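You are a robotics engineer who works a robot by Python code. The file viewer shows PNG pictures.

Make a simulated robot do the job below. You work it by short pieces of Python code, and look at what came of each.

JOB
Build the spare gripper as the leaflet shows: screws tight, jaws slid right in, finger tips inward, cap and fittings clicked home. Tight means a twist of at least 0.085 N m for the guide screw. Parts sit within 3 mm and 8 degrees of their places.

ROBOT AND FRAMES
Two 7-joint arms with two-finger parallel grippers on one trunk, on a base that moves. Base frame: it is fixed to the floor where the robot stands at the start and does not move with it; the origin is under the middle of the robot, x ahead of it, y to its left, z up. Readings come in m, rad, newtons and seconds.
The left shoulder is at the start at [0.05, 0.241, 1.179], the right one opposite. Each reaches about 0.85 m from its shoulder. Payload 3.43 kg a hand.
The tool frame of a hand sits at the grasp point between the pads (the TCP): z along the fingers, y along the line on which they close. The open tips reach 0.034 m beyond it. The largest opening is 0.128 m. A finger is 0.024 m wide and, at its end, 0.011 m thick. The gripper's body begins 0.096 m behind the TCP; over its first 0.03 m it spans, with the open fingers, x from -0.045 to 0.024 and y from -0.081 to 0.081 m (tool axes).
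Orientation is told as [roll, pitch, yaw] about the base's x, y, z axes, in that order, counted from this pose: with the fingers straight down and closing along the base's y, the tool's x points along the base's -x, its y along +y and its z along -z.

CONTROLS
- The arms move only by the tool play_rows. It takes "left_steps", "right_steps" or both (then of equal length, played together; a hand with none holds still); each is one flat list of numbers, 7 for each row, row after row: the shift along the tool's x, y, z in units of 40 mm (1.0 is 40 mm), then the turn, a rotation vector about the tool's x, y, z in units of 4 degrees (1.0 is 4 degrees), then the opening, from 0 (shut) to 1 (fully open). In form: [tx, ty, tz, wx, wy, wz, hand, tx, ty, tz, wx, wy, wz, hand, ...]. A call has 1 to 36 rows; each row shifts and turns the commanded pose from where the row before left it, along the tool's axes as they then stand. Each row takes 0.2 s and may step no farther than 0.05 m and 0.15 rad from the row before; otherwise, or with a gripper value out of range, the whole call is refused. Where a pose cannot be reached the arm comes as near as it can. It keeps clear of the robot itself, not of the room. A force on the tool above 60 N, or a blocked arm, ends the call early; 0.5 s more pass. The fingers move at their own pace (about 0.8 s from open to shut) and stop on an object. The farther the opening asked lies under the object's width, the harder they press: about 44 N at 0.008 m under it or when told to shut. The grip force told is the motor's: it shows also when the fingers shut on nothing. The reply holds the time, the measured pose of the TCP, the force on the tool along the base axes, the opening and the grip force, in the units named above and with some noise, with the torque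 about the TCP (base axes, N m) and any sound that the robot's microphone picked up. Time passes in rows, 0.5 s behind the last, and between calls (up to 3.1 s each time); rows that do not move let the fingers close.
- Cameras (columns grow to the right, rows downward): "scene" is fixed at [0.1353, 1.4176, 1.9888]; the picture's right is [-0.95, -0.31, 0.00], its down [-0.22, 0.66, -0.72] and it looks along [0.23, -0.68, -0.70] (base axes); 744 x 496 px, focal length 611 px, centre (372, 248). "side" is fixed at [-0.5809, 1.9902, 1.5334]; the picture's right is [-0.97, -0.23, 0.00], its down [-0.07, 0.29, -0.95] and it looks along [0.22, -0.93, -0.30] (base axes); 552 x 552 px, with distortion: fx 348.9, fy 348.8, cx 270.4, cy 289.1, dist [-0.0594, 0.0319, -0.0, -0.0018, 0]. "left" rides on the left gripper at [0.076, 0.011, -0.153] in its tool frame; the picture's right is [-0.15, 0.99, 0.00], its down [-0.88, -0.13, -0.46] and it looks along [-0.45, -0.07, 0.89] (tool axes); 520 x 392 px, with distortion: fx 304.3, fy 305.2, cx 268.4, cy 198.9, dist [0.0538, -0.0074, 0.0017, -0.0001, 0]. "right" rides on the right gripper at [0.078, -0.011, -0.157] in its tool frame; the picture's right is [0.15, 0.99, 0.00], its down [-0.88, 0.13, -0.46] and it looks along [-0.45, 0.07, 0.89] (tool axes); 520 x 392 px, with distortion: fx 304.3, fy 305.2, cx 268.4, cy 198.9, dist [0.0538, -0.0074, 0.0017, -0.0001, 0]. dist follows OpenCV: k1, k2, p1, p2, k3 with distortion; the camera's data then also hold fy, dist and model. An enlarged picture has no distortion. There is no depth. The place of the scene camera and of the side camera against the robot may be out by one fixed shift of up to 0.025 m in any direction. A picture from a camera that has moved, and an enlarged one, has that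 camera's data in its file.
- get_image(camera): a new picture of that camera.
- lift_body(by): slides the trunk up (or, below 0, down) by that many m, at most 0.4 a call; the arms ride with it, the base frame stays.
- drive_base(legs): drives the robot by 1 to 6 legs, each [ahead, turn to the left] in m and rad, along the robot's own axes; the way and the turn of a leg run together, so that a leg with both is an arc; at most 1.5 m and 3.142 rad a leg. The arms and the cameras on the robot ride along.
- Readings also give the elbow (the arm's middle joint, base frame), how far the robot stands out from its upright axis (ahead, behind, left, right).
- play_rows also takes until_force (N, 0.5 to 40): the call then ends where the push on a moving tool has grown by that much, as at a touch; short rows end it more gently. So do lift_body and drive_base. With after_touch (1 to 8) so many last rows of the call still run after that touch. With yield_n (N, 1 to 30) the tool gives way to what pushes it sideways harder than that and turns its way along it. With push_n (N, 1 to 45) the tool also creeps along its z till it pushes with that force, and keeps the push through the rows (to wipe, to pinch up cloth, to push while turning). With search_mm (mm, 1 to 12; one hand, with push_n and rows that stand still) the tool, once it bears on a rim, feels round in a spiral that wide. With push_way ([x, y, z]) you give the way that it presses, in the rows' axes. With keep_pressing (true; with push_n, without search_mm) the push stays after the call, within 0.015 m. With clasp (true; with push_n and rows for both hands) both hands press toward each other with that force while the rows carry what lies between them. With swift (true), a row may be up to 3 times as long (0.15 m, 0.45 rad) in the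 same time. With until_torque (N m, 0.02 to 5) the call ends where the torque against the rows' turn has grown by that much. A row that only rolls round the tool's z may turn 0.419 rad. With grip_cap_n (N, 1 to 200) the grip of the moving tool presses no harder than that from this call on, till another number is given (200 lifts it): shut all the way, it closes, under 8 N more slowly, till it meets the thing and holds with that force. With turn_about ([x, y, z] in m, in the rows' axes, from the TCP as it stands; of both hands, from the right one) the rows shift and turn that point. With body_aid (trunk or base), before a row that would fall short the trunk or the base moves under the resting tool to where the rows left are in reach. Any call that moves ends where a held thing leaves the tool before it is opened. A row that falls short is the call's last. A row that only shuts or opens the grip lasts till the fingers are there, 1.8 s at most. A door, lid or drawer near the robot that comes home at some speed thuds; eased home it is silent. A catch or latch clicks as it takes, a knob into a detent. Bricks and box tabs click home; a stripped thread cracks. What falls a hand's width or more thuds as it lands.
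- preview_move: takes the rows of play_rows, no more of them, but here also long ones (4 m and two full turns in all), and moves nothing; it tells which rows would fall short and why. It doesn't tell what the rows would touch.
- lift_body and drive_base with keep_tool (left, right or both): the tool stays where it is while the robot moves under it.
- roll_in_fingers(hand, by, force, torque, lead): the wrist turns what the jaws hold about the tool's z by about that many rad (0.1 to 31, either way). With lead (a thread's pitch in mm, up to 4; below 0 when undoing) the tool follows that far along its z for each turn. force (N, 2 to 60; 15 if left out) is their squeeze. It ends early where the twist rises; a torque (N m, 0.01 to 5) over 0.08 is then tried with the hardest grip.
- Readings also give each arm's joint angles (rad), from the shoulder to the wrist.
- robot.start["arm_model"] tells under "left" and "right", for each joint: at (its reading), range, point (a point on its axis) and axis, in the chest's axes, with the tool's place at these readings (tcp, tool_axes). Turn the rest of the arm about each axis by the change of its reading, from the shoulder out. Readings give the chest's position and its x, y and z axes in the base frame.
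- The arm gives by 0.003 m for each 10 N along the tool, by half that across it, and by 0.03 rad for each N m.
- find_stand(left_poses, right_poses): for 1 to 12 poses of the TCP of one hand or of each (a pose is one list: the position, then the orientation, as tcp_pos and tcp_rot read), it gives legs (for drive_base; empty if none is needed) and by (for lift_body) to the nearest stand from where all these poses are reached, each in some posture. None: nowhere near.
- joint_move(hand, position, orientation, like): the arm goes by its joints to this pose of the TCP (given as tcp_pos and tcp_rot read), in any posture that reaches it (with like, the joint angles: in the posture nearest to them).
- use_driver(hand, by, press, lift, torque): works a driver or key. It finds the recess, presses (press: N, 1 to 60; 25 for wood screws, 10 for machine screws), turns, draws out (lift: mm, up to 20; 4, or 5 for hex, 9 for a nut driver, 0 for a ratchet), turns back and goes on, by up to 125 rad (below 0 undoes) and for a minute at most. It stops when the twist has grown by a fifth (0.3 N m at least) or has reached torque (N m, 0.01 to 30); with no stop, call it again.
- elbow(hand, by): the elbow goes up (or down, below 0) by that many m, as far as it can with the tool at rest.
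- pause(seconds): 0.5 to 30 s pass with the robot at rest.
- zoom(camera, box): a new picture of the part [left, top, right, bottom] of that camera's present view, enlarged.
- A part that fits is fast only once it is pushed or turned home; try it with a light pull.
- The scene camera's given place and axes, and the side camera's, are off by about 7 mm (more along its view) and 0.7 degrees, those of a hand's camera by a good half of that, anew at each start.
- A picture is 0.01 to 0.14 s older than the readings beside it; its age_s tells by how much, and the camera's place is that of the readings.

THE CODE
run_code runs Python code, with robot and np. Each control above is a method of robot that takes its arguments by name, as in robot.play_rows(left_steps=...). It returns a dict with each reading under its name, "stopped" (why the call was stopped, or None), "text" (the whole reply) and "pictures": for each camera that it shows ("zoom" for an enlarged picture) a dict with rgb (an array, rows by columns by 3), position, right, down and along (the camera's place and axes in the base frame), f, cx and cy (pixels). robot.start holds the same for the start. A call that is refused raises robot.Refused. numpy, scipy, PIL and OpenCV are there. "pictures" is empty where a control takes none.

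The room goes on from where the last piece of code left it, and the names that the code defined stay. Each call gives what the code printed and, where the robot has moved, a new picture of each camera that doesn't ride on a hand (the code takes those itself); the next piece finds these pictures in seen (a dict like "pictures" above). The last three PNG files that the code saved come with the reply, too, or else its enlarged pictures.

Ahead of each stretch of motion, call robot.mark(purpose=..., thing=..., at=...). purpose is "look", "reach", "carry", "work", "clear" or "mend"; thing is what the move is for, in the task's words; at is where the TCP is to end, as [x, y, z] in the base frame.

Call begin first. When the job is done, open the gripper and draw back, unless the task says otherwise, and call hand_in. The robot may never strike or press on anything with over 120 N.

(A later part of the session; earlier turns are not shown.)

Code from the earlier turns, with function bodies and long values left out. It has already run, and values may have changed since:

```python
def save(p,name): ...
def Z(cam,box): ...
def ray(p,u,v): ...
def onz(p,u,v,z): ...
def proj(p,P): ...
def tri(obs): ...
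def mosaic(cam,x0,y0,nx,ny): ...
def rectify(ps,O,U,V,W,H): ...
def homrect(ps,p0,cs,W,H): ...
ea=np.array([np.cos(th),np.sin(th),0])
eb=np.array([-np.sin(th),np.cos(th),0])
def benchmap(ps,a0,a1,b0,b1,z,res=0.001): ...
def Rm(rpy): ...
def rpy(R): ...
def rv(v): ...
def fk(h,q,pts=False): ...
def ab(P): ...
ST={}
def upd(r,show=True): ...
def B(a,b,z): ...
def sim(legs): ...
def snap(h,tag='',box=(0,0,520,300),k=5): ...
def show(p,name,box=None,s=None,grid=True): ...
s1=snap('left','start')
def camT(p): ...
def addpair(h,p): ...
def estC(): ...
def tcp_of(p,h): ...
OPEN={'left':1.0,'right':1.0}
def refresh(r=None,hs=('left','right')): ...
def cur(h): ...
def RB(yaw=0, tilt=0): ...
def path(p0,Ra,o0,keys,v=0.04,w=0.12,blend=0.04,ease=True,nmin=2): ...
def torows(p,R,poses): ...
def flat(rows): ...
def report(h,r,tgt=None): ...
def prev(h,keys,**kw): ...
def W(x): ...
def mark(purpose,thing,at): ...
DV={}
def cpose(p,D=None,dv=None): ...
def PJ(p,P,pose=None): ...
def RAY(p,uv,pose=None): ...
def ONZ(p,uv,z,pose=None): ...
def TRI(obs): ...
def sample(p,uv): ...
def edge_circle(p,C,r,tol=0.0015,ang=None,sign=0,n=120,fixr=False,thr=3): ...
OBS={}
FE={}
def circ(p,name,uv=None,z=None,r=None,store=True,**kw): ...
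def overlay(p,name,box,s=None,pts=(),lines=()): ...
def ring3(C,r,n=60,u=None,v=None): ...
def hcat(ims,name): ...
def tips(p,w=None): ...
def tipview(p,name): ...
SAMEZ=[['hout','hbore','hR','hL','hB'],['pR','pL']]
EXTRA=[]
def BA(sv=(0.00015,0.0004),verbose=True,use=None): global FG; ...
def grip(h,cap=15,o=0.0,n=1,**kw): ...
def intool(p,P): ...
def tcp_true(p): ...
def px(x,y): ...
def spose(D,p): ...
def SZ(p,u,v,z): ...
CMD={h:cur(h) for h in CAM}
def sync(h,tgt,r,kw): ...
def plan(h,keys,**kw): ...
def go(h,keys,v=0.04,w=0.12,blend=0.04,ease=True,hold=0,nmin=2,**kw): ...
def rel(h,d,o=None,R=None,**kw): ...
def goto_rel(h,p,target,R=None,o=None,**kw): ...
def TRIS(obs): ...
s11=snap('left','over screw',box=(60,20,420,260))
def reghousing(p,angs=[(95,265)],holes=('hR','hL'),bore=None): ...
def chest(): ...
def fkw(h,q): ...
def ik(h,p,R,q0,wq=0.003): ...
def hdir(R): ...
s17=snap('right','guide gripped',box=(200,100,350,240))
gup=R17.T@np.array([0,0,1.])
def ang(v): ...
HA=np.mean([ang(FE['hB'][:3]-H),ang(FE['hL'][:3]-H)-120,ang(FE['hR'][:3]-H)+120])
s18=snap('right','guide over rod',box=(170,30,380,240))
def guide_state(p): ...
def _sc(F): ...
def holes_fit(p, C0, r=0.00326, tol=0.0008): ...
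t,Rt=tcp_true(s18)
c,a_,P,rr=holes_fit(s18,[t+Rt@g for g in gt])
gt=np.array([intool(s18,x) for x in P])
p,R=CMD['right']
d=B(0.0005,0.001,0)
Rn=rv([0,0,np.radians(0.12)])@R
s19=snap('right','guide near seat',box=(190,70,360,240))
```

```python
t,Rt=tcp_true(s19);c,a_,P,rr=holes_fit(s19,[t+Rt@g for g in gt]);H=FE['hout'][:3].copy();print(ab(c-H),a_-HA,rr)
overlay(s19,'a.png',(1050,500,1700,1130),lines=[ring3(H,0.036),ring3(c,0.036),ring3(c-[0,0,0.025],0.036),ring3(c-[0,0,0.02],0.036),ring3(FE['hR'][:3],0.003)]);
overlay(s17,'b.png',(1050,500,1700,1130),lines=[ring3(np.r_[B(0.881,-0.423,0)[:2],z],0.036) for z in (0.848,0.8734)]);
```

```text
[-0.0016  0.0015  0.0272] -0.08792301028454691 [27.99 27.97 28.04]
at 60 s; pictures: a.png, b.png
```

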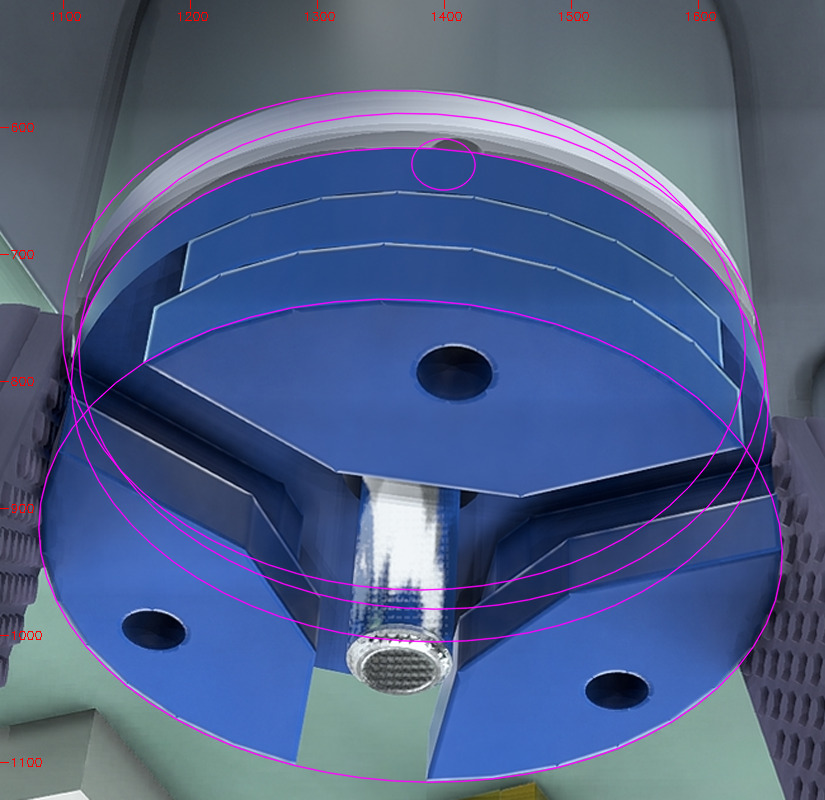

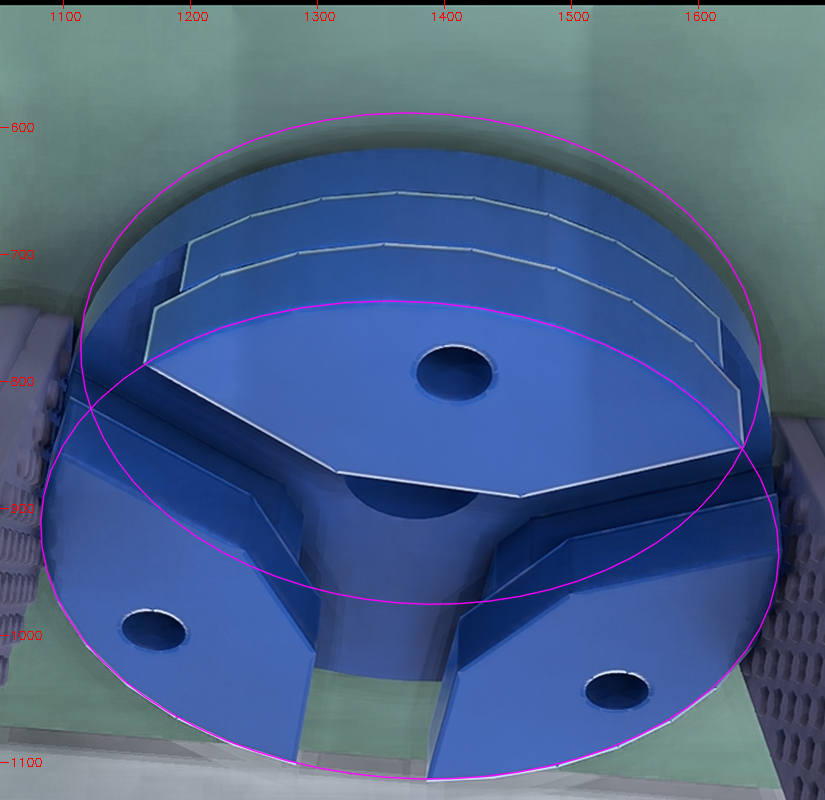

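```python
e=edge_circle(s19,H,0.036,tol=0.002,ang=[(170,310)],fixr=True);print(ab(e['C']-H),e['rms'],e['n'])
e2=edge_circle(s19,e['C'],0.036,tol=0.0005,ang=[(165,315)]);print(ab(e2['C']-H),e2['r'],e2['rms'],e2['n'])
OBS[('hout',19)]=e2['uv']
eh=edge_circle(s19,FE['hR'][:3]+e['C']-H,0.00297,tol=0.0006,ang=[(200,280)],fixr=True);print(ab(eh['C']-FE['hR'][:3]),eh['rms'],eh['n'])
OBS[('hR',19)]=eh['uv']
print('guide-housing',ab(c-e['C']))
BA(sv=(0.0005,0.0006),verbose=False);H=FE['hout'][:3].copy();print(DV[19])
t,Rt=tcp_true(s19);c,a_,P,rr=holes_fit(s19,[t+Rt@g for g in gt]);print(ab(c-H),a_-HA,rr)
for z in (0.942,0.943,0.944): print(ab(ONZ(s19,(1365,1027),z)-H))
overlay(s19,'a.png',(1050,500,1700,1130),lines=[ring3(H,0.036),ring3(c-[0,0,0.02],0.036),ring3(FE['hR'][:3],0.003)]);
```

```text
[-0.0011  0.0004  0.    ] 0.03130548554749848 46
[-0.0012  0.0003  0.    ] 0.035953572533975686 0.024874612297101237 45
[-0.0011  0.0003  0.    ] 0.019937922815679365 27
guide-housing [-0.0004  0.0011  0.0272]
cost 49.2 FG [ 0.71 11.74 33.77] tips rms 0.69
left [ -2.83  -0.5  -13.17   6.73  -1.31  -7.3 ] sd [0.34 0.53 0.49 2.23 1.45 0.94]
right [-3.16 -0.52  1.69 -1.14 -2.77 -0.74] sd [0.24 0.32 0.47 1.12 1.08 0.78]
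[-0.00102  0.00004 -0.00007 -0.      -0.00022 -0.00001]
[-0.0005  0.0011  0.0274] -0.09544228931551263 [27.99 27.97 28.04]
[0.0004 0.003  0.0373]
[-0.0001  0.0018  0.0383]
[-0.0007  0.0006  0.0393]
at 60 s; pictures: a.png
```

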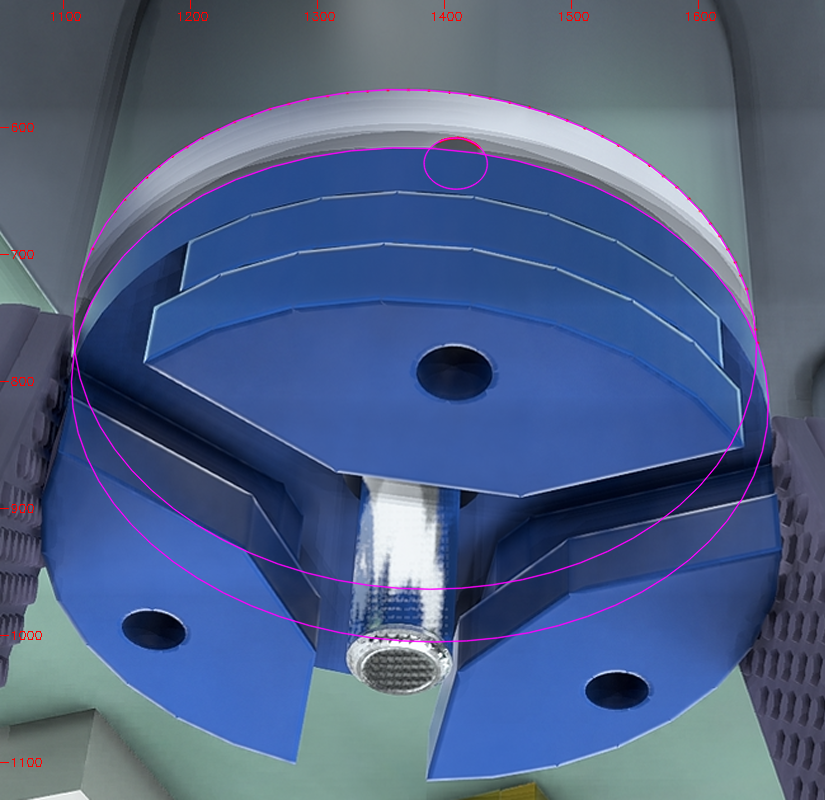

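```python
p,R=CMD['right']
d=B(0.0005,-0.001,0)
mark('carry','blue guide',p+[0,0,-0.0075])
r=go('right',[(p+d+[0,0,-0.0005],rv([0,0,np.radians(0.1)])@R),(p+d+[0,0,-0.010],)],v=0.0015,blend=0.0003,until_force=6)
s20=snap('right','guide seated',box=(190,70,360,240))
t,Rt=tcp_true(s20);c,a_,P,rr=holes_fit(s20,[t+Rt@g for g in gt]);print(ab(c-H),a_-HA,rr)
overlay(s20,'a.png',(1000,350,1750,1150),lines=[ring3(H,0.036)]);
```

```text
right t=62.3 at [ 0.569  -0.1772  0.938 ] err mm [-0.5 -0.1  2.9] deg [-0.19  0.02 -0.29] F [-0.6 -0.   0.3] T [ 0.01 -0.01 -0.02] w 0.0715 g 28.3
   > right joints allow a turn about the tool's z of: [3.142, -3.142]
   > stopped in row 9 (right hand): the force on the tool changed by as much as was asked; the commanded pose now lies on the row's line, as far along as the tool got
   STOPPED stopped in row 9 (right hand): the force on the tool changed by as much as was asked; the commanded pose now lies on the row's line, as far along as the tool got
snap 20 right guide seated 5.6s
[ 0.     -0.0008  0.0209] -0.1577842044383251 [27.99 27.97 28.04]
at 62 s; pictures: scene, side, a.png
```

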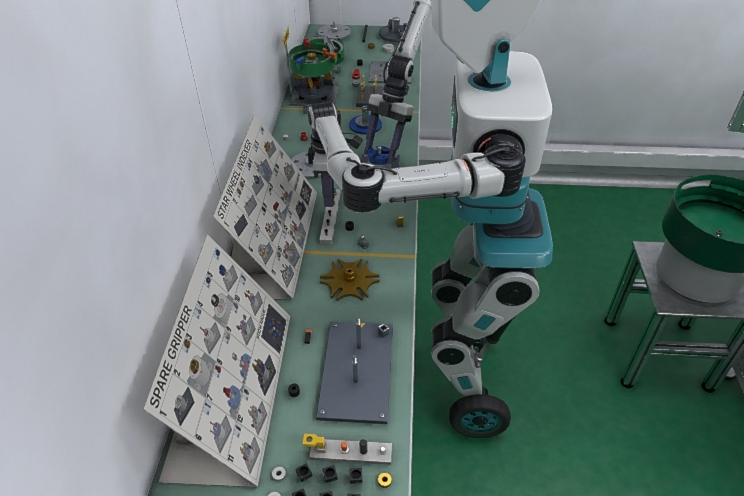

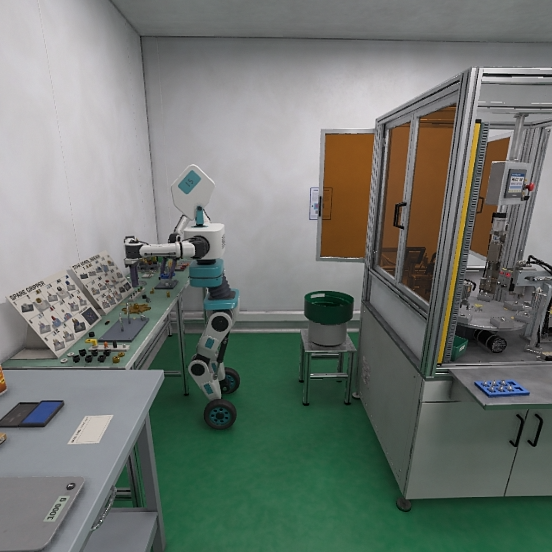

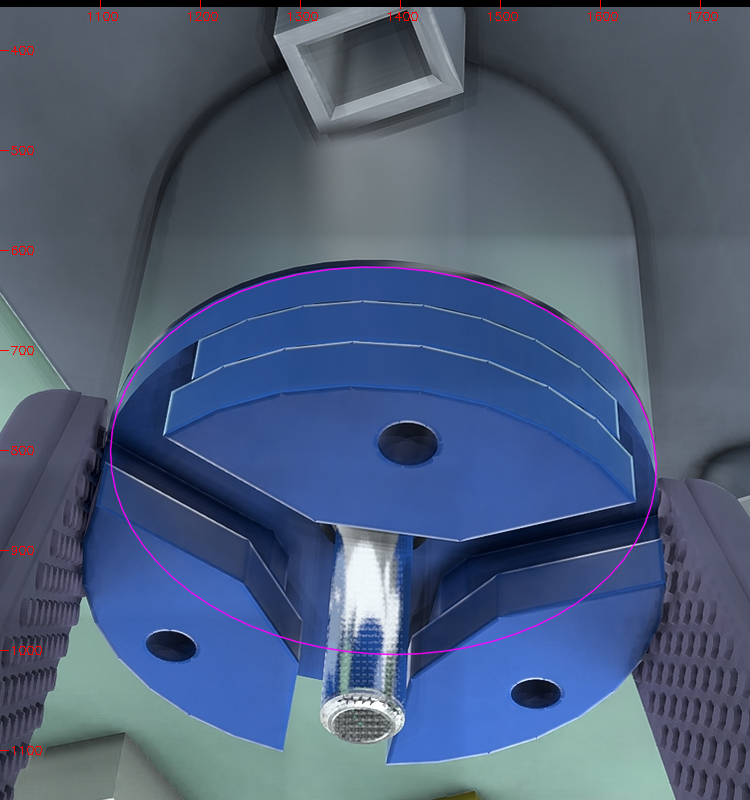

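```python
p,R=CMD['right']
mark('clear','blue guide',p-R[:,2]*0.06)
r=grip('right',30,o=W(0.086))
s21=snap('right','guide released',box=(170,40,380,240))
t,Rt=tcp_true(s21);c,a_,P,rr=holes_fit(s21,[t+Rt@g for g in gt],tol=0.0012);print(ab(c-H),a_-HA,rr)
overlay(s21,'a.png',(1000,250,1750,1150),lines=[ring3(c-[0,0,0.02],0.036)]);
```

```text
right t=62.8 at [ 0.569  -0.1771  0.938 ] F [ 0.2 -0.5 -0.9] T [0.   0.   0.01] w 0.0863 g 0.2
   > right joints allow a turn about the tool's z of: [3.142, -3.142]
snap 21 right guide released 7.6s
[-0.0002 -0.0005  0.0199] -0.7873067962080106 [28.01 27.94 28.05]
at 63 s; pictures: scene, side, a.png
```

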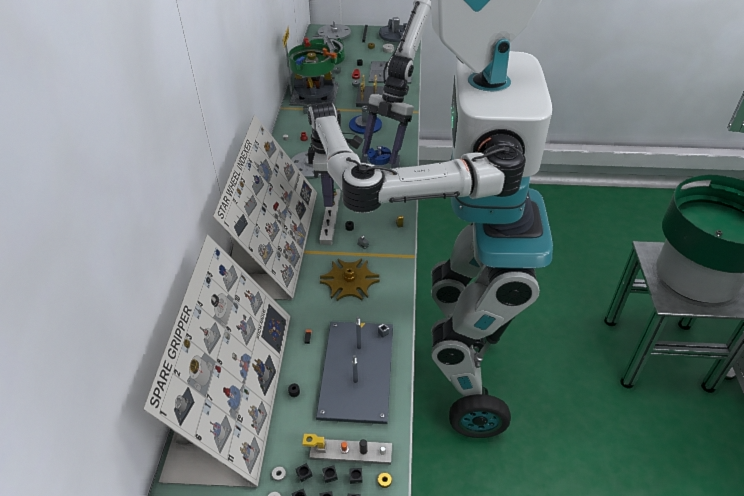

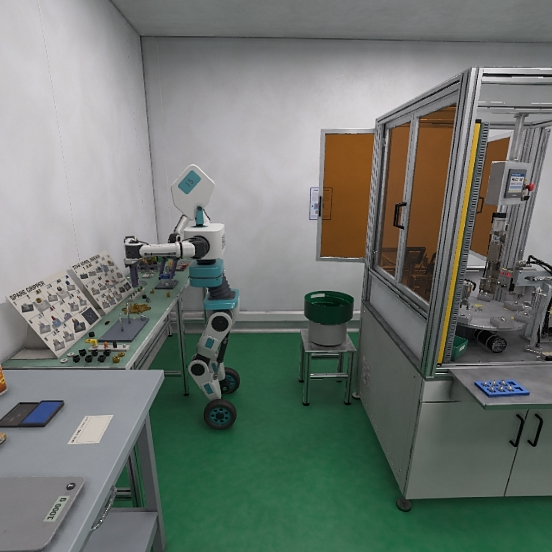

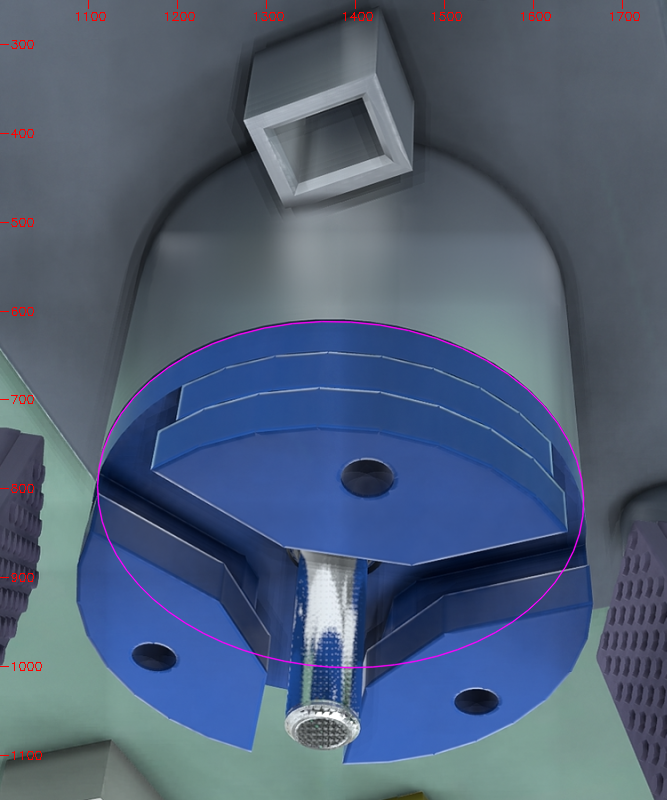

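```python
qn=np.array(ST['right_joint angles']);p,R=CMD['right']
p1=p+[0,0,0.07]
q1,e=ik('right',p1,R,qn);print(np.round(q1,2),e)
for tg,Rt_ in ((B(0.62,-0.43,1.02),RB(0,10)),(B(0.68,-0.40,1.04),RB(0,10))):
  for q0 in ([0.2,1.2,0,2.0,1.2,-1.8,0.4],[0.6,0.9,-0.3,2.0,1.0,-1.8,0.4]):
    q,e=ik('right',tg,Rt_,np.array(q0));print(ab(tg),np.round(q,2),round(e,4),'elbow',ab(fkw('right',q)[2][3]))
    for s in np.linspace(0,1,6)[1:-1]:
        P,Q,PP=fkw('right',q1+(q-q1)*s);print('    tcp',ab(P),'z',np.round(ab(Q[:,2]),2),'elbow',ab(PP[3]))
```

```text
[-0.33  2.16  0.37  2.44  1.96 -0.71 -0.06] 6.897235307239725e-05
[ 0.62 -0.43  1.02] [ 0.43  1.25  0.02  1.99  1.39 -1.96  0.42] 0.0 elbow [ 0.3388 -0.5257  1.0987]
    tcp [ 0.6055 -0.2474  1.0297] z [ 0.31  0.25 -0.92] elbow [ 0.3215 -0.5137  1.3008]
    tcp [ 0.6237 -0.3153  1.0427] z [ 0.36  0.14 -0.92] elbow [ 0.3013 -0.5325  1.2513]
    tcp [ 0.6281 -0.3722  1.0435] z [ 0.35  0.06 -0.94] elbow [ 0.2974 -0.5409  1.1973]
    tcp [ 0.625  -0.4115  1.0339] z [ 0.28  0.01 -0.96] elbow [ 0.3104 -0.5386  1.1446]
[ 0.62 -0.43  1.02] [ 0.44  1.25  0.02  1.99  1.39 -1.96  0.42] 0.0001 elbow [ 0.339  -0.5256  1.0988]
    tcp [ 0.6055 -0.2475  1.0297] z [ 0.31  0.25 -0.92] elbow [ 0.3215 -0.5137  1.3008]
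    tcp [ 0.6237 -0.3154  1.0427] z [ 0.36  0.14 -0.92] elbow [ 0.3012 -0.5325  1.2513]
    tcp [ 0.6281 -0.3723  1.0435] z [ 0.35  0.06 -0.94] elbow [ 0.2974 -0.5409  1.1973]
    tcp [ 0.625  -0.4115  1.0338] z [ 0.28  0.01 -0.96] elbow [ 0.3104 -0.5386  1.1446]
[ 0.68 -0.4   1.04] [ 1.    1.15 -0.53  1.81  1.36 -1.96  0.47] 0.0002 elbow [ 0.404  -0.5098  1.1198]
    tcp [ 0.6183 -0.2693  1.038 ] z [ 0.36  0.24 -0.9 ] elbow [ 0.3074 -0.5171  1.2969]
    tcp [ 0.6387 -0.3456  1.0495] z [ 0.4   0.15 -0.9 ] elbow [ 0.2881 -0.5361  1.2381]
    tcp [ 0.6492 -0.3923  1.0429] z [ 0.37  0.1  -0.92] elbow [ 0.3016 -0.5412  1.1793]
    tcp [ 0.6624 -0.4075  1.0336] z [ 0.28  0.07 -0.96] elbow [ 0.3438 -0.5323  1.1359]
[ 0.68 -0.4   1.04] [ 1.01  1.15 -0.54  1.81  1.36 -1.96  0.47] 0.0001 elbow [ 0.4041 -0.5098  1.12  ]
    tcp [ 0.6183 -0.2694  1.038 ] z [ 0.36  0.24 -0.9 ] elbow [ 0.3073 -0.5171  1.2969]
    tcp [ 0.6387 -0.3457  1.0495] z [ 0.4   0.15 -0.9 ] elbow [ 0.2881 -0.5361  1.2381]
    tcp [ 0.6492 -0.3923  1.0429] z [ 0.37  0.1  -0.92] elbow [ 0.3016 -0.5412  1.1793]
    tcp [ 0.6624 -0.4075  1.0335] z [ 0.28  0.07 -0.96] elbow [ 0.3438 -0.5323  1.136 ]
at 63 s; pictures: none, as the robot has not moved
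```

```python
tg=B(0.71,-0.40,1.04);Rt_=RB(0,10)
q,e=ik('right',tg,Rt_,np.array([1.4,1.05,-1.0,1.7,1.3,-1.8,0.47]));print(np.round(q,2),e)
zs=[]
for s in np.linspace(0,1,8):
    P,Q,PP=fkw('right',q1+(q-q1)*s);print('    tcp',ab(P),'z',np.round(ab(Q[:,2]),2),'elbow',ab(PP[3]));zs.append(P[2])
assert min(zs)>0.99
mark('clear','blue guide',p1)
r=go('right',[(p1,None,W(0.07))],v=0.04)
mark('reach','red cone',tg)
r=upd(robot.joint_move(hand='right',position=tg.tolist(),orientation=rpy(Rt_).tolist(),like=q.tolist()));refresh(r);report('right',r,(tg,Rt_));CMD['right']=cur('right')
print(ST['right_joint angles'],ab(ST['right_elbow']))
```

```text
[ 1.34  1.18 -0.98  1.69  1.44 -1.81  0.46] 1.1047664899061103e-05
    tcp [ 0.569  -0.1772  1.008 ] z [ 0.21  0.36 -0.91] elbow [ 0.3556 -0.4852  1.3403]
    tcp [ 0.6139 -0.2528  1.0328] z [ 0.34  0.27 -0.9 ] elbow [ 0.3123 -0.5093  1.3131]
    tcp [ 0.6367 -0.3194  1.0462] z [ 0.41  0.21 -0.89] elbow [ 0.2861 -0.5269  1.2736]
    tcp [ 0.6487 -0.3683  1.0451] z [ 0.42  0.17 -0.89] elbow [ 0.2803 -0.5377  1.2295]
    tcp [ 0.6595 -0.3963  1.0349] z [ 0.38  0.16 -0.91] elbow [ 0.2947 -0.5414  1.1894]
    tcp [ 0.6738 -0.4061  1.0247] z [ 0.32  0.14 -0.94] elbow [ 0.3261 -0.538   1.1608]
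    tcp [ 0.6916 -0.4045  1.0241] z [ 0.25  0.1  -0.96] elbow [ 0.3683 -0.5276  1.1497]
    tcp [ 0.71 -0.4   1.04] z [ 0.17 -0.   -0.98] elbow [ 0.4136 -0.5108  1.1589]
right t=64.1 at [ 0.5701 -0.1768  1.0095] err mm [1.  0.5 1.5] deg [ 0.18 -0.24  0.41] F [-0.7 -0.6  0. ] T [-0.01  0.   -0.01] w 0.0705 g 0.1
   > right joints allow a turn about the tool's z of: [3.665, -2.967]
right t=67.6 at [ 0.7102 -0.4005  1.0386] err mm [ 0.2 -0.5 -1.4] deg [ 0.08 -0.12 -0.01] F [ 0.1 -0.1 -0.5] T [-0.    0.02  0.01] w 0.0705 g 0.0
[1.302, 1.173, -0.929, 1.7, 1.431, -1.815, 0.456] [ 0.4143 -0.5141  1.1567]
at 68 s; pictures: scene, side
```

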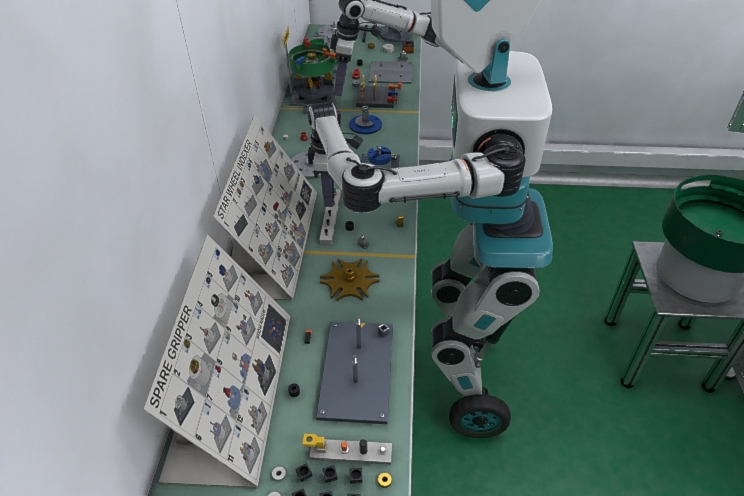

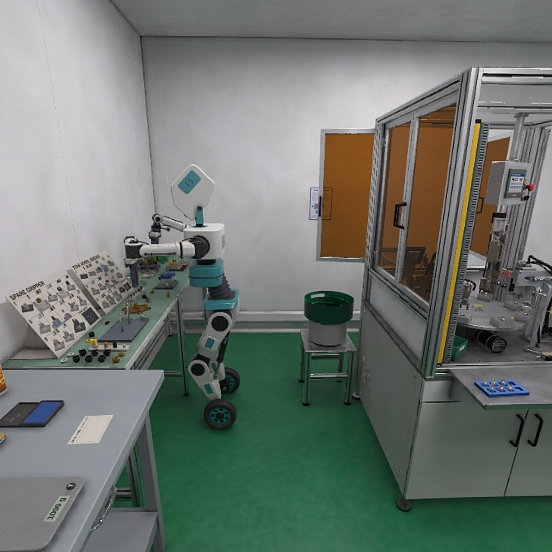

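```python
s22=snap('right','wait');show(s22,'a.png')
s23=snap('left','over screw',box=(230,125,420,200));show(s23,'b.png',(1200,680,1700,920))
```

```text
snap 22 right wait 31.7s
snap 23 left over screw 1.9s
at 68 s; pictures: a.png, b.png
```

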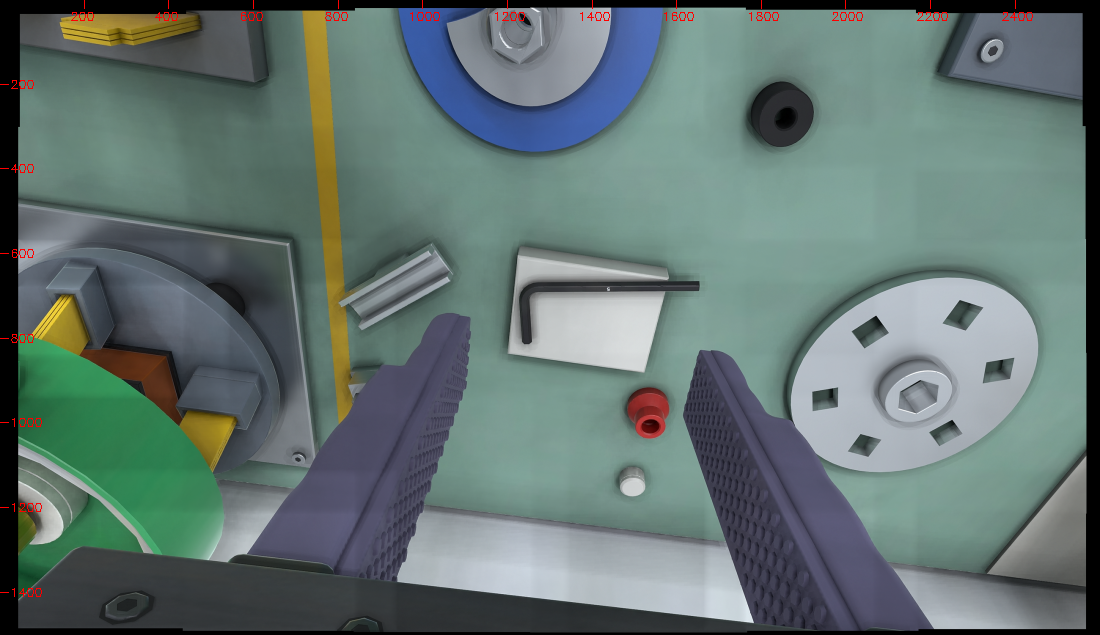

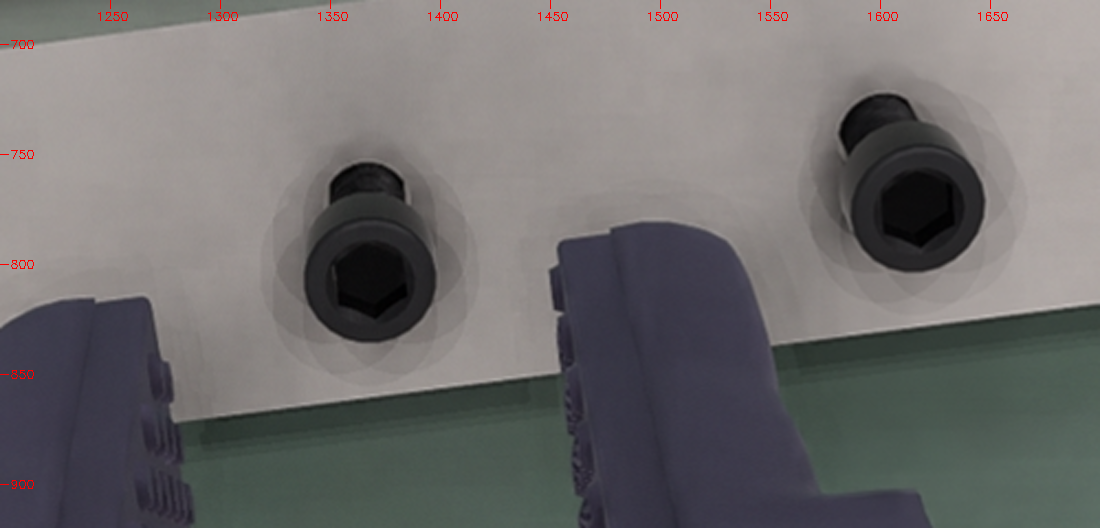

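```python
for i,(nm,uv,uv1) in enumerate((('s1',(1368,806.5),(1034,1131)),('s2',(1617.5,774.5),(1171,1115)),('s3',(1868,739),(1312,1099)))):
    for p in (s23,s11): 
        e=circ(p,nm,uv,0.886,0.005,tol=0.0006,ang=[(-100,100)],store=False)
    e=circ(s23,nm,uv,0.886,0.005,tol=0.0006,ang=[(-100,100)])
    e=circ(s11,nm,uv,0.886,0.005,tol=0.0006,ang=[(-100,100)])
    e=circ(s1,nm,uv1,0.886,0.005,tol=0.0006,ang=[(-100,100)])
SAMEZ.append(['s1','s2','s3'])
BA(sv=(0.0005,0.0006),verbose=False)
for n in ('s1','s2','s3'): print(ab(FE[n][:3]),FE[n][3],intool(s23,FE[n][:3]))
x=FE['s1'][:3]
overlay(s23,'a.png',(1280,720,1460,860),lines=[ring3(x,0.005),ring3(x-[0,0,0.006],0.005),ring3(x-[0,0,0.018],0.003)]);
```

```text
s1        s23 [0.6977 0.0613 0.886 ] r 4.83 rms 0.02 n 67
s1        s11 [0.6976 0.0613 0.886 ] r 4.82 rms 0.02 n 67
s1        s23 [0.6977 0.0613 0.886 ] r 4.83 rms 0.02 n 67
s1        s11 [0.6976 0.0613 0.886 ] r 4.82 rms 0.02 n 67
s1        s1 [0.6979 0.0626 0.886 ] r 4.84 rms 0.05 n 63
s2        s23 [0.6977 0.1012 0.886 ] r 4.83 rms 0.02 n 67
s2        s11 [0.6977 0.1013 0.886 ] r 4.82 rms 0.02 n 67
s2        s23 [0.6977 0.1012 0.886 ] r 4.83 rms 0.02 n 67
s2        s11 [0.6977 0.1013 0.886 ] r 4.82 rms 0.02 n 67
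s2        s1 [0.698  0.1024 0.886 ] r 4.80 rms 0.04 n 64
s3        s23 [0.6978 0.1411 0.886 ] r 4.86 rms 0.02 n 66
s3        s11 [0.6977 0.1412 0.886 ] r 4.86 rms 0.02 n 66
s3        s23 [0.6978 0.1411 0.886 ] r 4.86 rms 0.02 n 66
s3        s11 [0.6977 0.1412 0.886 ] r 4.86 rms 0.02 n 66
s3        s1 [0.6981 0.1422 0.886 ] r 4.80 rms 0.03 n 66
cost 56.1 FG [ 0.71 11.75 33.77] tips rms 0.71
left [ -2.68  -0.72 -13.02   5.64  -1.3   -7.2 ] sd [0.35 0.48 0.49 2.01 1.48 0.87]
right [-3.04 -0.49  1.6  -1.28 -2.72 -0.81] sd [0.24 0.32 0.47 1.12 1.08 0.77]
[0.6979 0.0622 0.8862] 0.004820018026410265 [-0.00063 -0.00019  0.066  ]
[0.698  0.102  0.8862] 0.004810249221454828 [-0.00081  0.03964  0.06597]
[0.698  0.1418 0.8862] 0.004830022110226576 [-0.00097  0.07945  0.06594]
at 68 s; pictures: a.png
```

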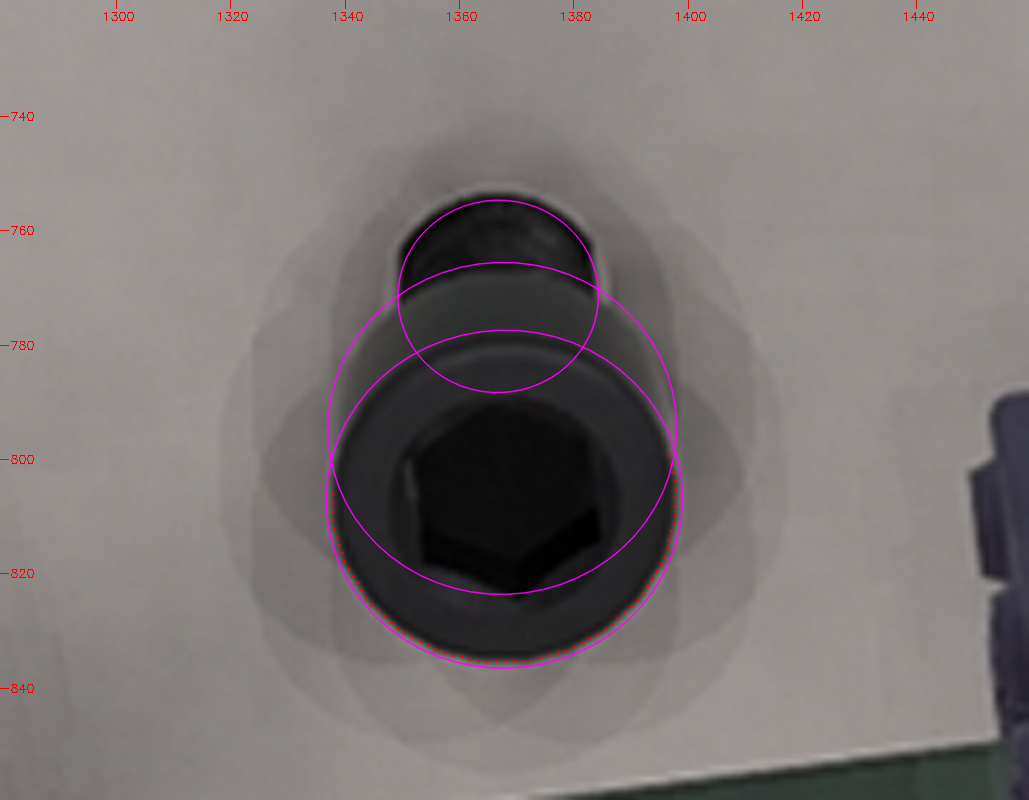

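```python
tg=FE['s1'][:3]+[0,0,0.034-0.0052]
mark('reach','screw',tg)
r=goto_rel('left',s23,tg,R=RB(0,0),v=0.015,hold=1)
r=grip('left',20)
s24=snap('left','screw gripped',box=(225,125,329,203));show(s24,'a.png',(1200,700,1550,980))
```

```text
left t=69.0 at [0.6959 0.0616 0.9132] err mm [-2.4 -0.7  0.2] deg [-0.05  0.15  0.44] F [-0.7 -0.6  0.9] T [-0.04  0.02 -0.05] w 0.0242 g 0.1
   > left joints allow a turn about the tool's z of: [1.047, -4.887]
left t=70.4 at [0.6964 0.063  0.9152] F [0.2 0.4 0.8] T [ 0.02 -0.01 -0.01] w 0.0083 g 26.6
   > left joints allow a turn about the tool's z of: [1.047, -4.887]
snap 24 left screw gripped 1.6s
at 70 s; pictures: scene, side, a.png
```

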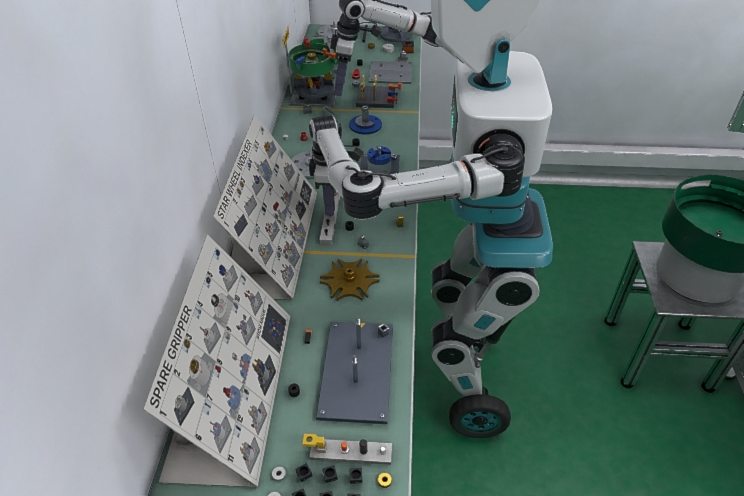

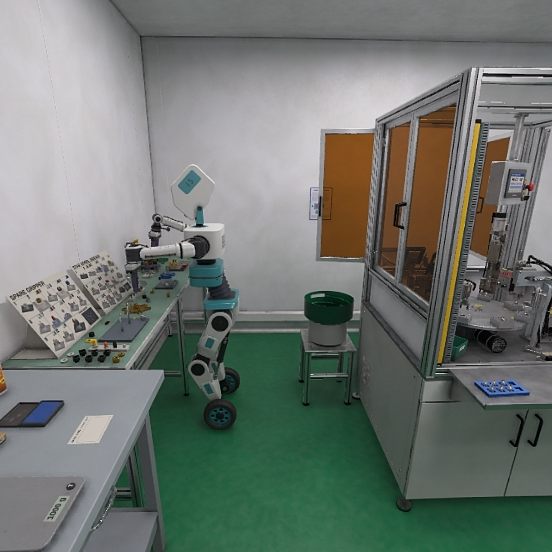

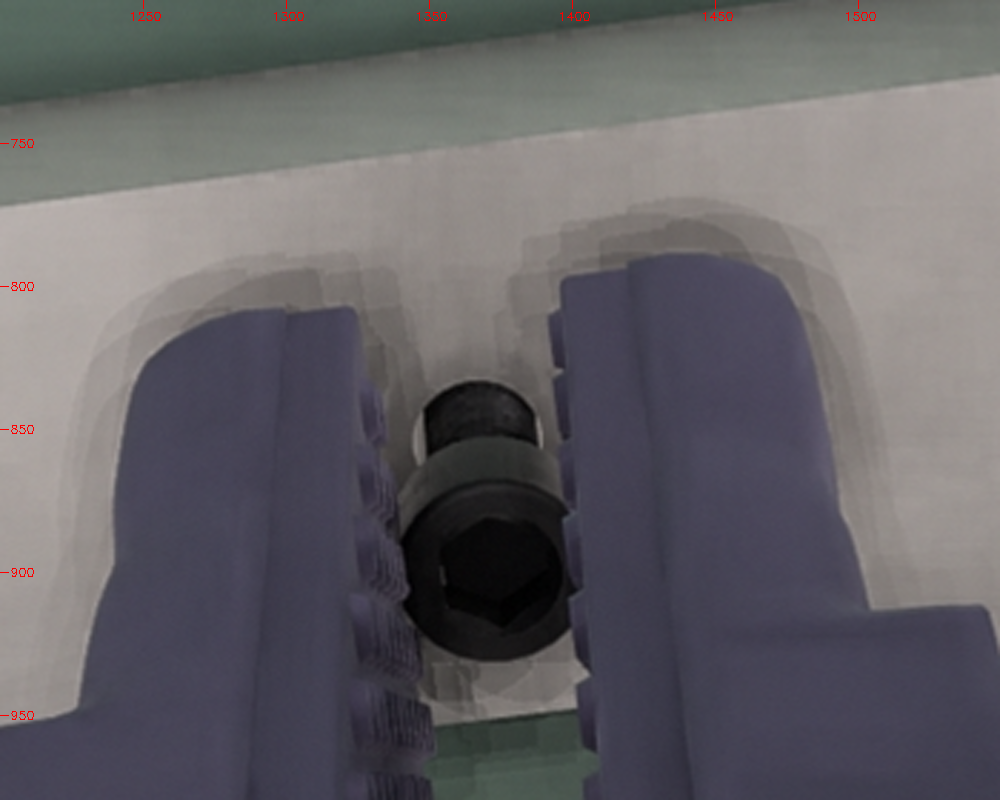

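```python
def screw_in_hand(p,z=None):
    t,Rt=tcp_true(p);C=t+Rt@np.array([-0.001,0,0.029]) if z is None else t+Rt@z
    y=ang(-Rt[:,0])
    e=edge_circle(p,C,0.00482,tol=0.0018,ang=[(y-55,y+55)],fixr=True,sign=1);e=edge_circle(p,e['C'],0.00482,tol=0.0004,ang=[(y-55,y+55)],fixr=True)
    print('head in tool',intool(p,e['C']),round(e['rms'],2),e['n']);return intool(p,e['C'])
t,Rt=tcp_true(s24);oh=screw_in_hand(s24,np.array([-0.001,0,t[2]-0.8862]))
H=FE['hout'][:3].copy();GT=H[2]+0.020
def hole(a): return H+[0,0,0.02]+0.028*(np.cos(np.radians(a))*ea+np.sin(np.radians(a))*eb)
Rn=rv([0,0,np.radians(45)])@RB(0,0)
tg=hole(-0.5)+[0,0,0.004+0.038]-Rn@oh
p,R=CMD['left']=cur('left')
keys=[(p+[0,0,0.03],),(p+B(-0.005,-0.01,0.075),),(tg+B(0.02,0.03,0.03),Rn),(tg,)]
prev('left',keys,blend=0.025,v=0.035)
mark('carry','screw',tg-[0,0,0.026])
r=go('left',keys,blend=0.025,v=0.035,hold=3)
s25=snap('left','screw over hole B',box=(190,70,360,240));show(s25,'a.png',(950,350,1800,1200))
zz=Z('scene',[355,130,405,175]);save(zz,'b.png')
```

```text
head in tool [-0.00071  0.       0.02901] 0.03 34
14 rows: left hand would fall short: row 13, 14 (row 13: the arm would meet the robot's body; short by 0.004 m and 0.0 rad; no clear posture reaches the last pose from here; it does with the tool turned by [-0.14, -0.227, 0.0] rad about the base axes; with body_aid the robot looks for a place from which the rows are in reach)
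left t=73.4 at [ 0.6075 -0.159   1.0038] err mm [ 6.3 10.   7.8] deg [-0.23 -0.07 -0.29] F [-0.2 -0.4  0.1] T [ 0.01 -0.   -0.01] w 0.0083 g 26.1
   > left hand out of reach, approached as far as the arm can: row 13 (row 13: the arm would meet the robot's body; short by 0.004 m and 0.0 rad)
   > left joints allow a turn about the tool's z of: [2.094, -1.222]
snap 25 left screw over hole B 5.5s
at 73 s; pictures: scene, side, a.png, b.png
```

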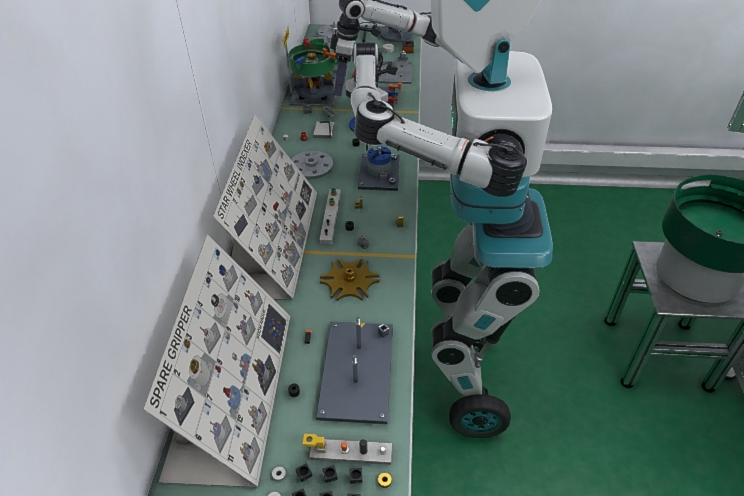

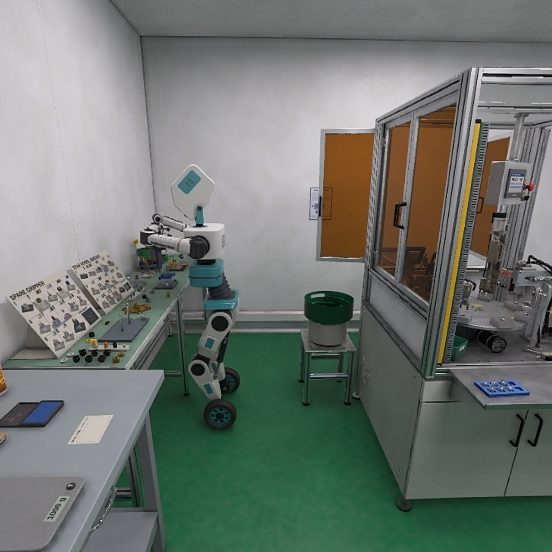

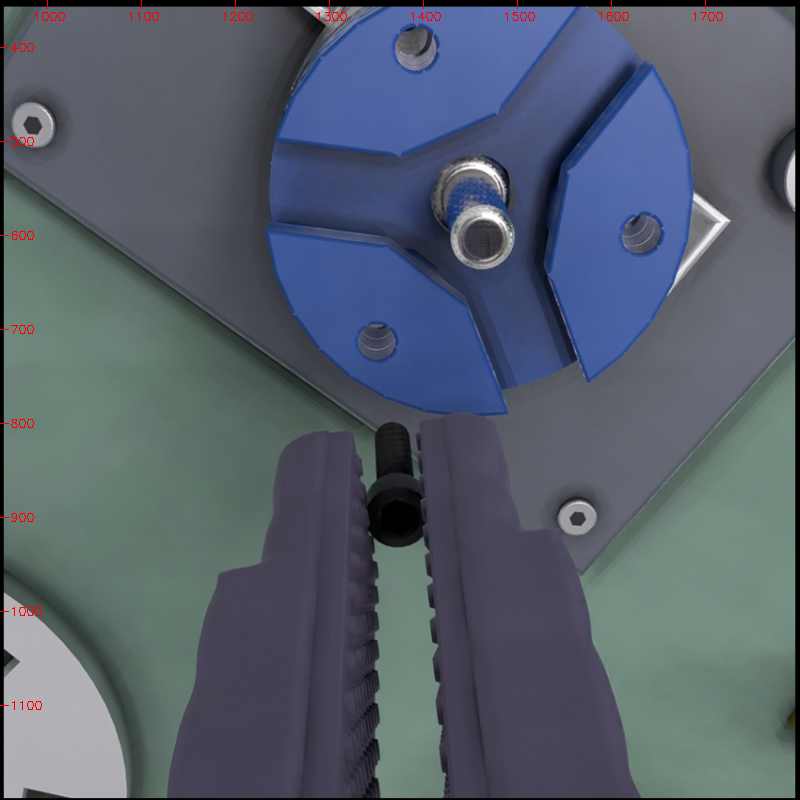

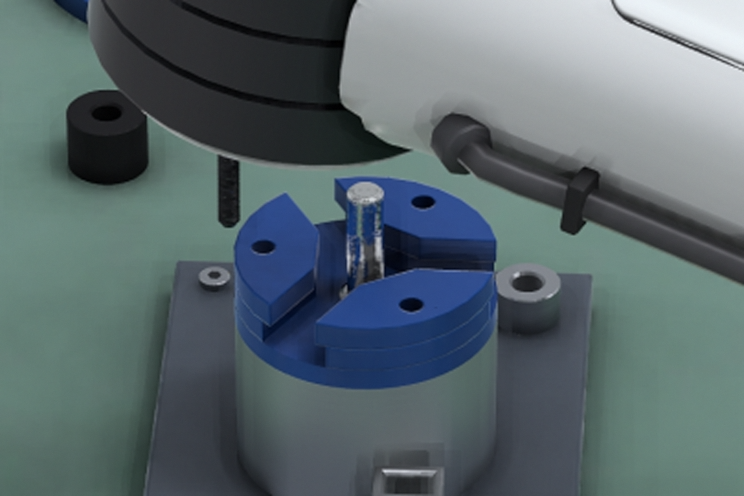

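```python
print(ST['left_joint angles'],ab(ST['left_elbow']))
CMD['left']=cur('left')
t,Rt=tcp_true(s25)
c,a_,P,rr=holes_fit(s25,[hole(a) for a in (0,120,-120)],tol=0.0015);print(ab(c-H),a_-HA,rr)
p,R=CMD['left']
for y0,y1 in ((165,75),(115,75),(-10,-90),(0,-80),(-10,-100)):
    tg=hole(119.5)+[0,0,0.004+0.038+0.029]
    print(y0,y1);prev('left',[(tg+[0,0,0.02],RB(y0,0)),(tg-[0,0,0.03],),(tg-[0,0,0.034],RB(y1,0))],blend=0.001)
r=robot.find_stand(right_poses=[list(FE['s3'][:3]+[0,0,z])+list(rpy(RB(y,0))) for z in (0.029,0.08) for y in (0,40)]);print(r['text'])
```

```text
[1.716, -0.305, -1.524, 1.189, -1.445, 1.621, -0.862] [0.5679 0.1378 1.2227]
[-0.0011  0.0003  0.0194] -0.7724808182949835 [27.96 28.03 28.01]
165 75
34 rows: every row is in reach
115 75
20 rows: every row is in reach
-10 -90
23 rows: every row is in reach
0 -80
22 rows: every row is in reach
-10 -100
25 rows: left hand would fall short: row 23, 24 (row 23: joint 7 at its end (1 is at the shoulder); short by 0.002 m and 0.07 rad; another posture of the arm reaches the last pose; with body_aid the robot looks for a place from which the rows are in reach)
legs: [[0.0, -1.107], [-0.1677, 0.0], [0.0, 1.368]]
by: 0.0
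at 73 s; pictures: scene, side
```

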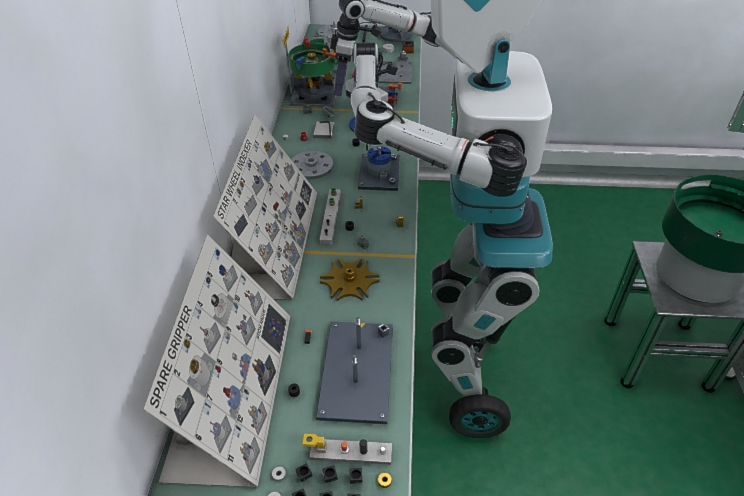

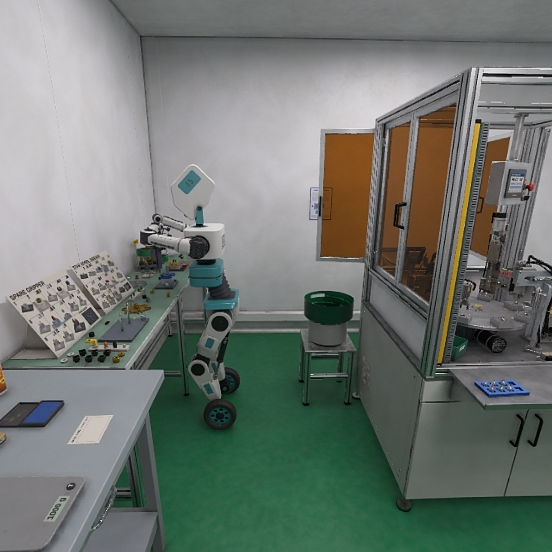

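```python
def go(h,keys,v=0.04,w=0.12,blend=0.04,ease=True,hold=0,nmin=2,check=True,**kw):
    rows,ps=plan(h,keys,v=v,w=w,blend=blend,ease=ease,nmin=nmin)
    rows+=[[0]*6+[rows[-1][6]]]*hold
    assert len(rows)<=36,len(rows)
    if check:
        tx=robot.preview_move(**{h+'_steps':flat(rows)})['text']
        assert tx.startswith('every row is in reach'),tx
    r=upd(robot.play_rows(**{h+'_steps':flat(rows)},**kw));OPEN[h]=rows[-1][6]
    refresh(r);report(h,r,ps[-1]);sync(h,ps[-1],r,kw);return r
oh=screw_in_hand(s25,oh)
t,Rt=tcp_true(s25)
# screw length from the scene picture and the hand picture
X,e=TRIS([(s25,1367.5,815),(zz,229,222)]);print('tip',ab(X),e,intool(s25,X))
overlay(s25,'a.png',(1300,770,1450,950),lines=[ring3(t+Rt@oh-[0,0,d],0.003) for d in (0.034,)]);
Rn=RB(165,0)
tg=hole(119.3)+[0,0,0.004+0.036]-Rn@oh
p,R=CMD['left']
mark('carry','screw',tg-[0,0,0.024])
r=go('left',[(B(0.588,-0.132,1.004),RB(105,0)),(tg,Rn)],w=0.14,blend=0.02,hold=3)
s26=snap('left','screw over hole L',box=(190,70,360,240));show(s26,'b.png',(950,350,1800,1200))
```

```text
head in tool [-0.00066 -0.00003  0.02901] 0.03 34
tip [ 0.6095 -0.1586  0.9388] [0.6 0.6] [-0.00183 -0.00084  0.06501]
left t=77.7 at [ 0.5596 -0.1459  0.9952] err mm [-1.  -1.9  1.2] deg [ 0.22 -0.22 -0.37] F [-0.5  0.  -0.9] T [-0.    0.02 -0.01] w 0.0083 g 26.7
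   > left joints allow a turn about the tool's z of: [4.363, -1.571]
snap 26 left screw over hole L 6.5s
at 78 s; pictures: scene, side, a.png, b.png
```

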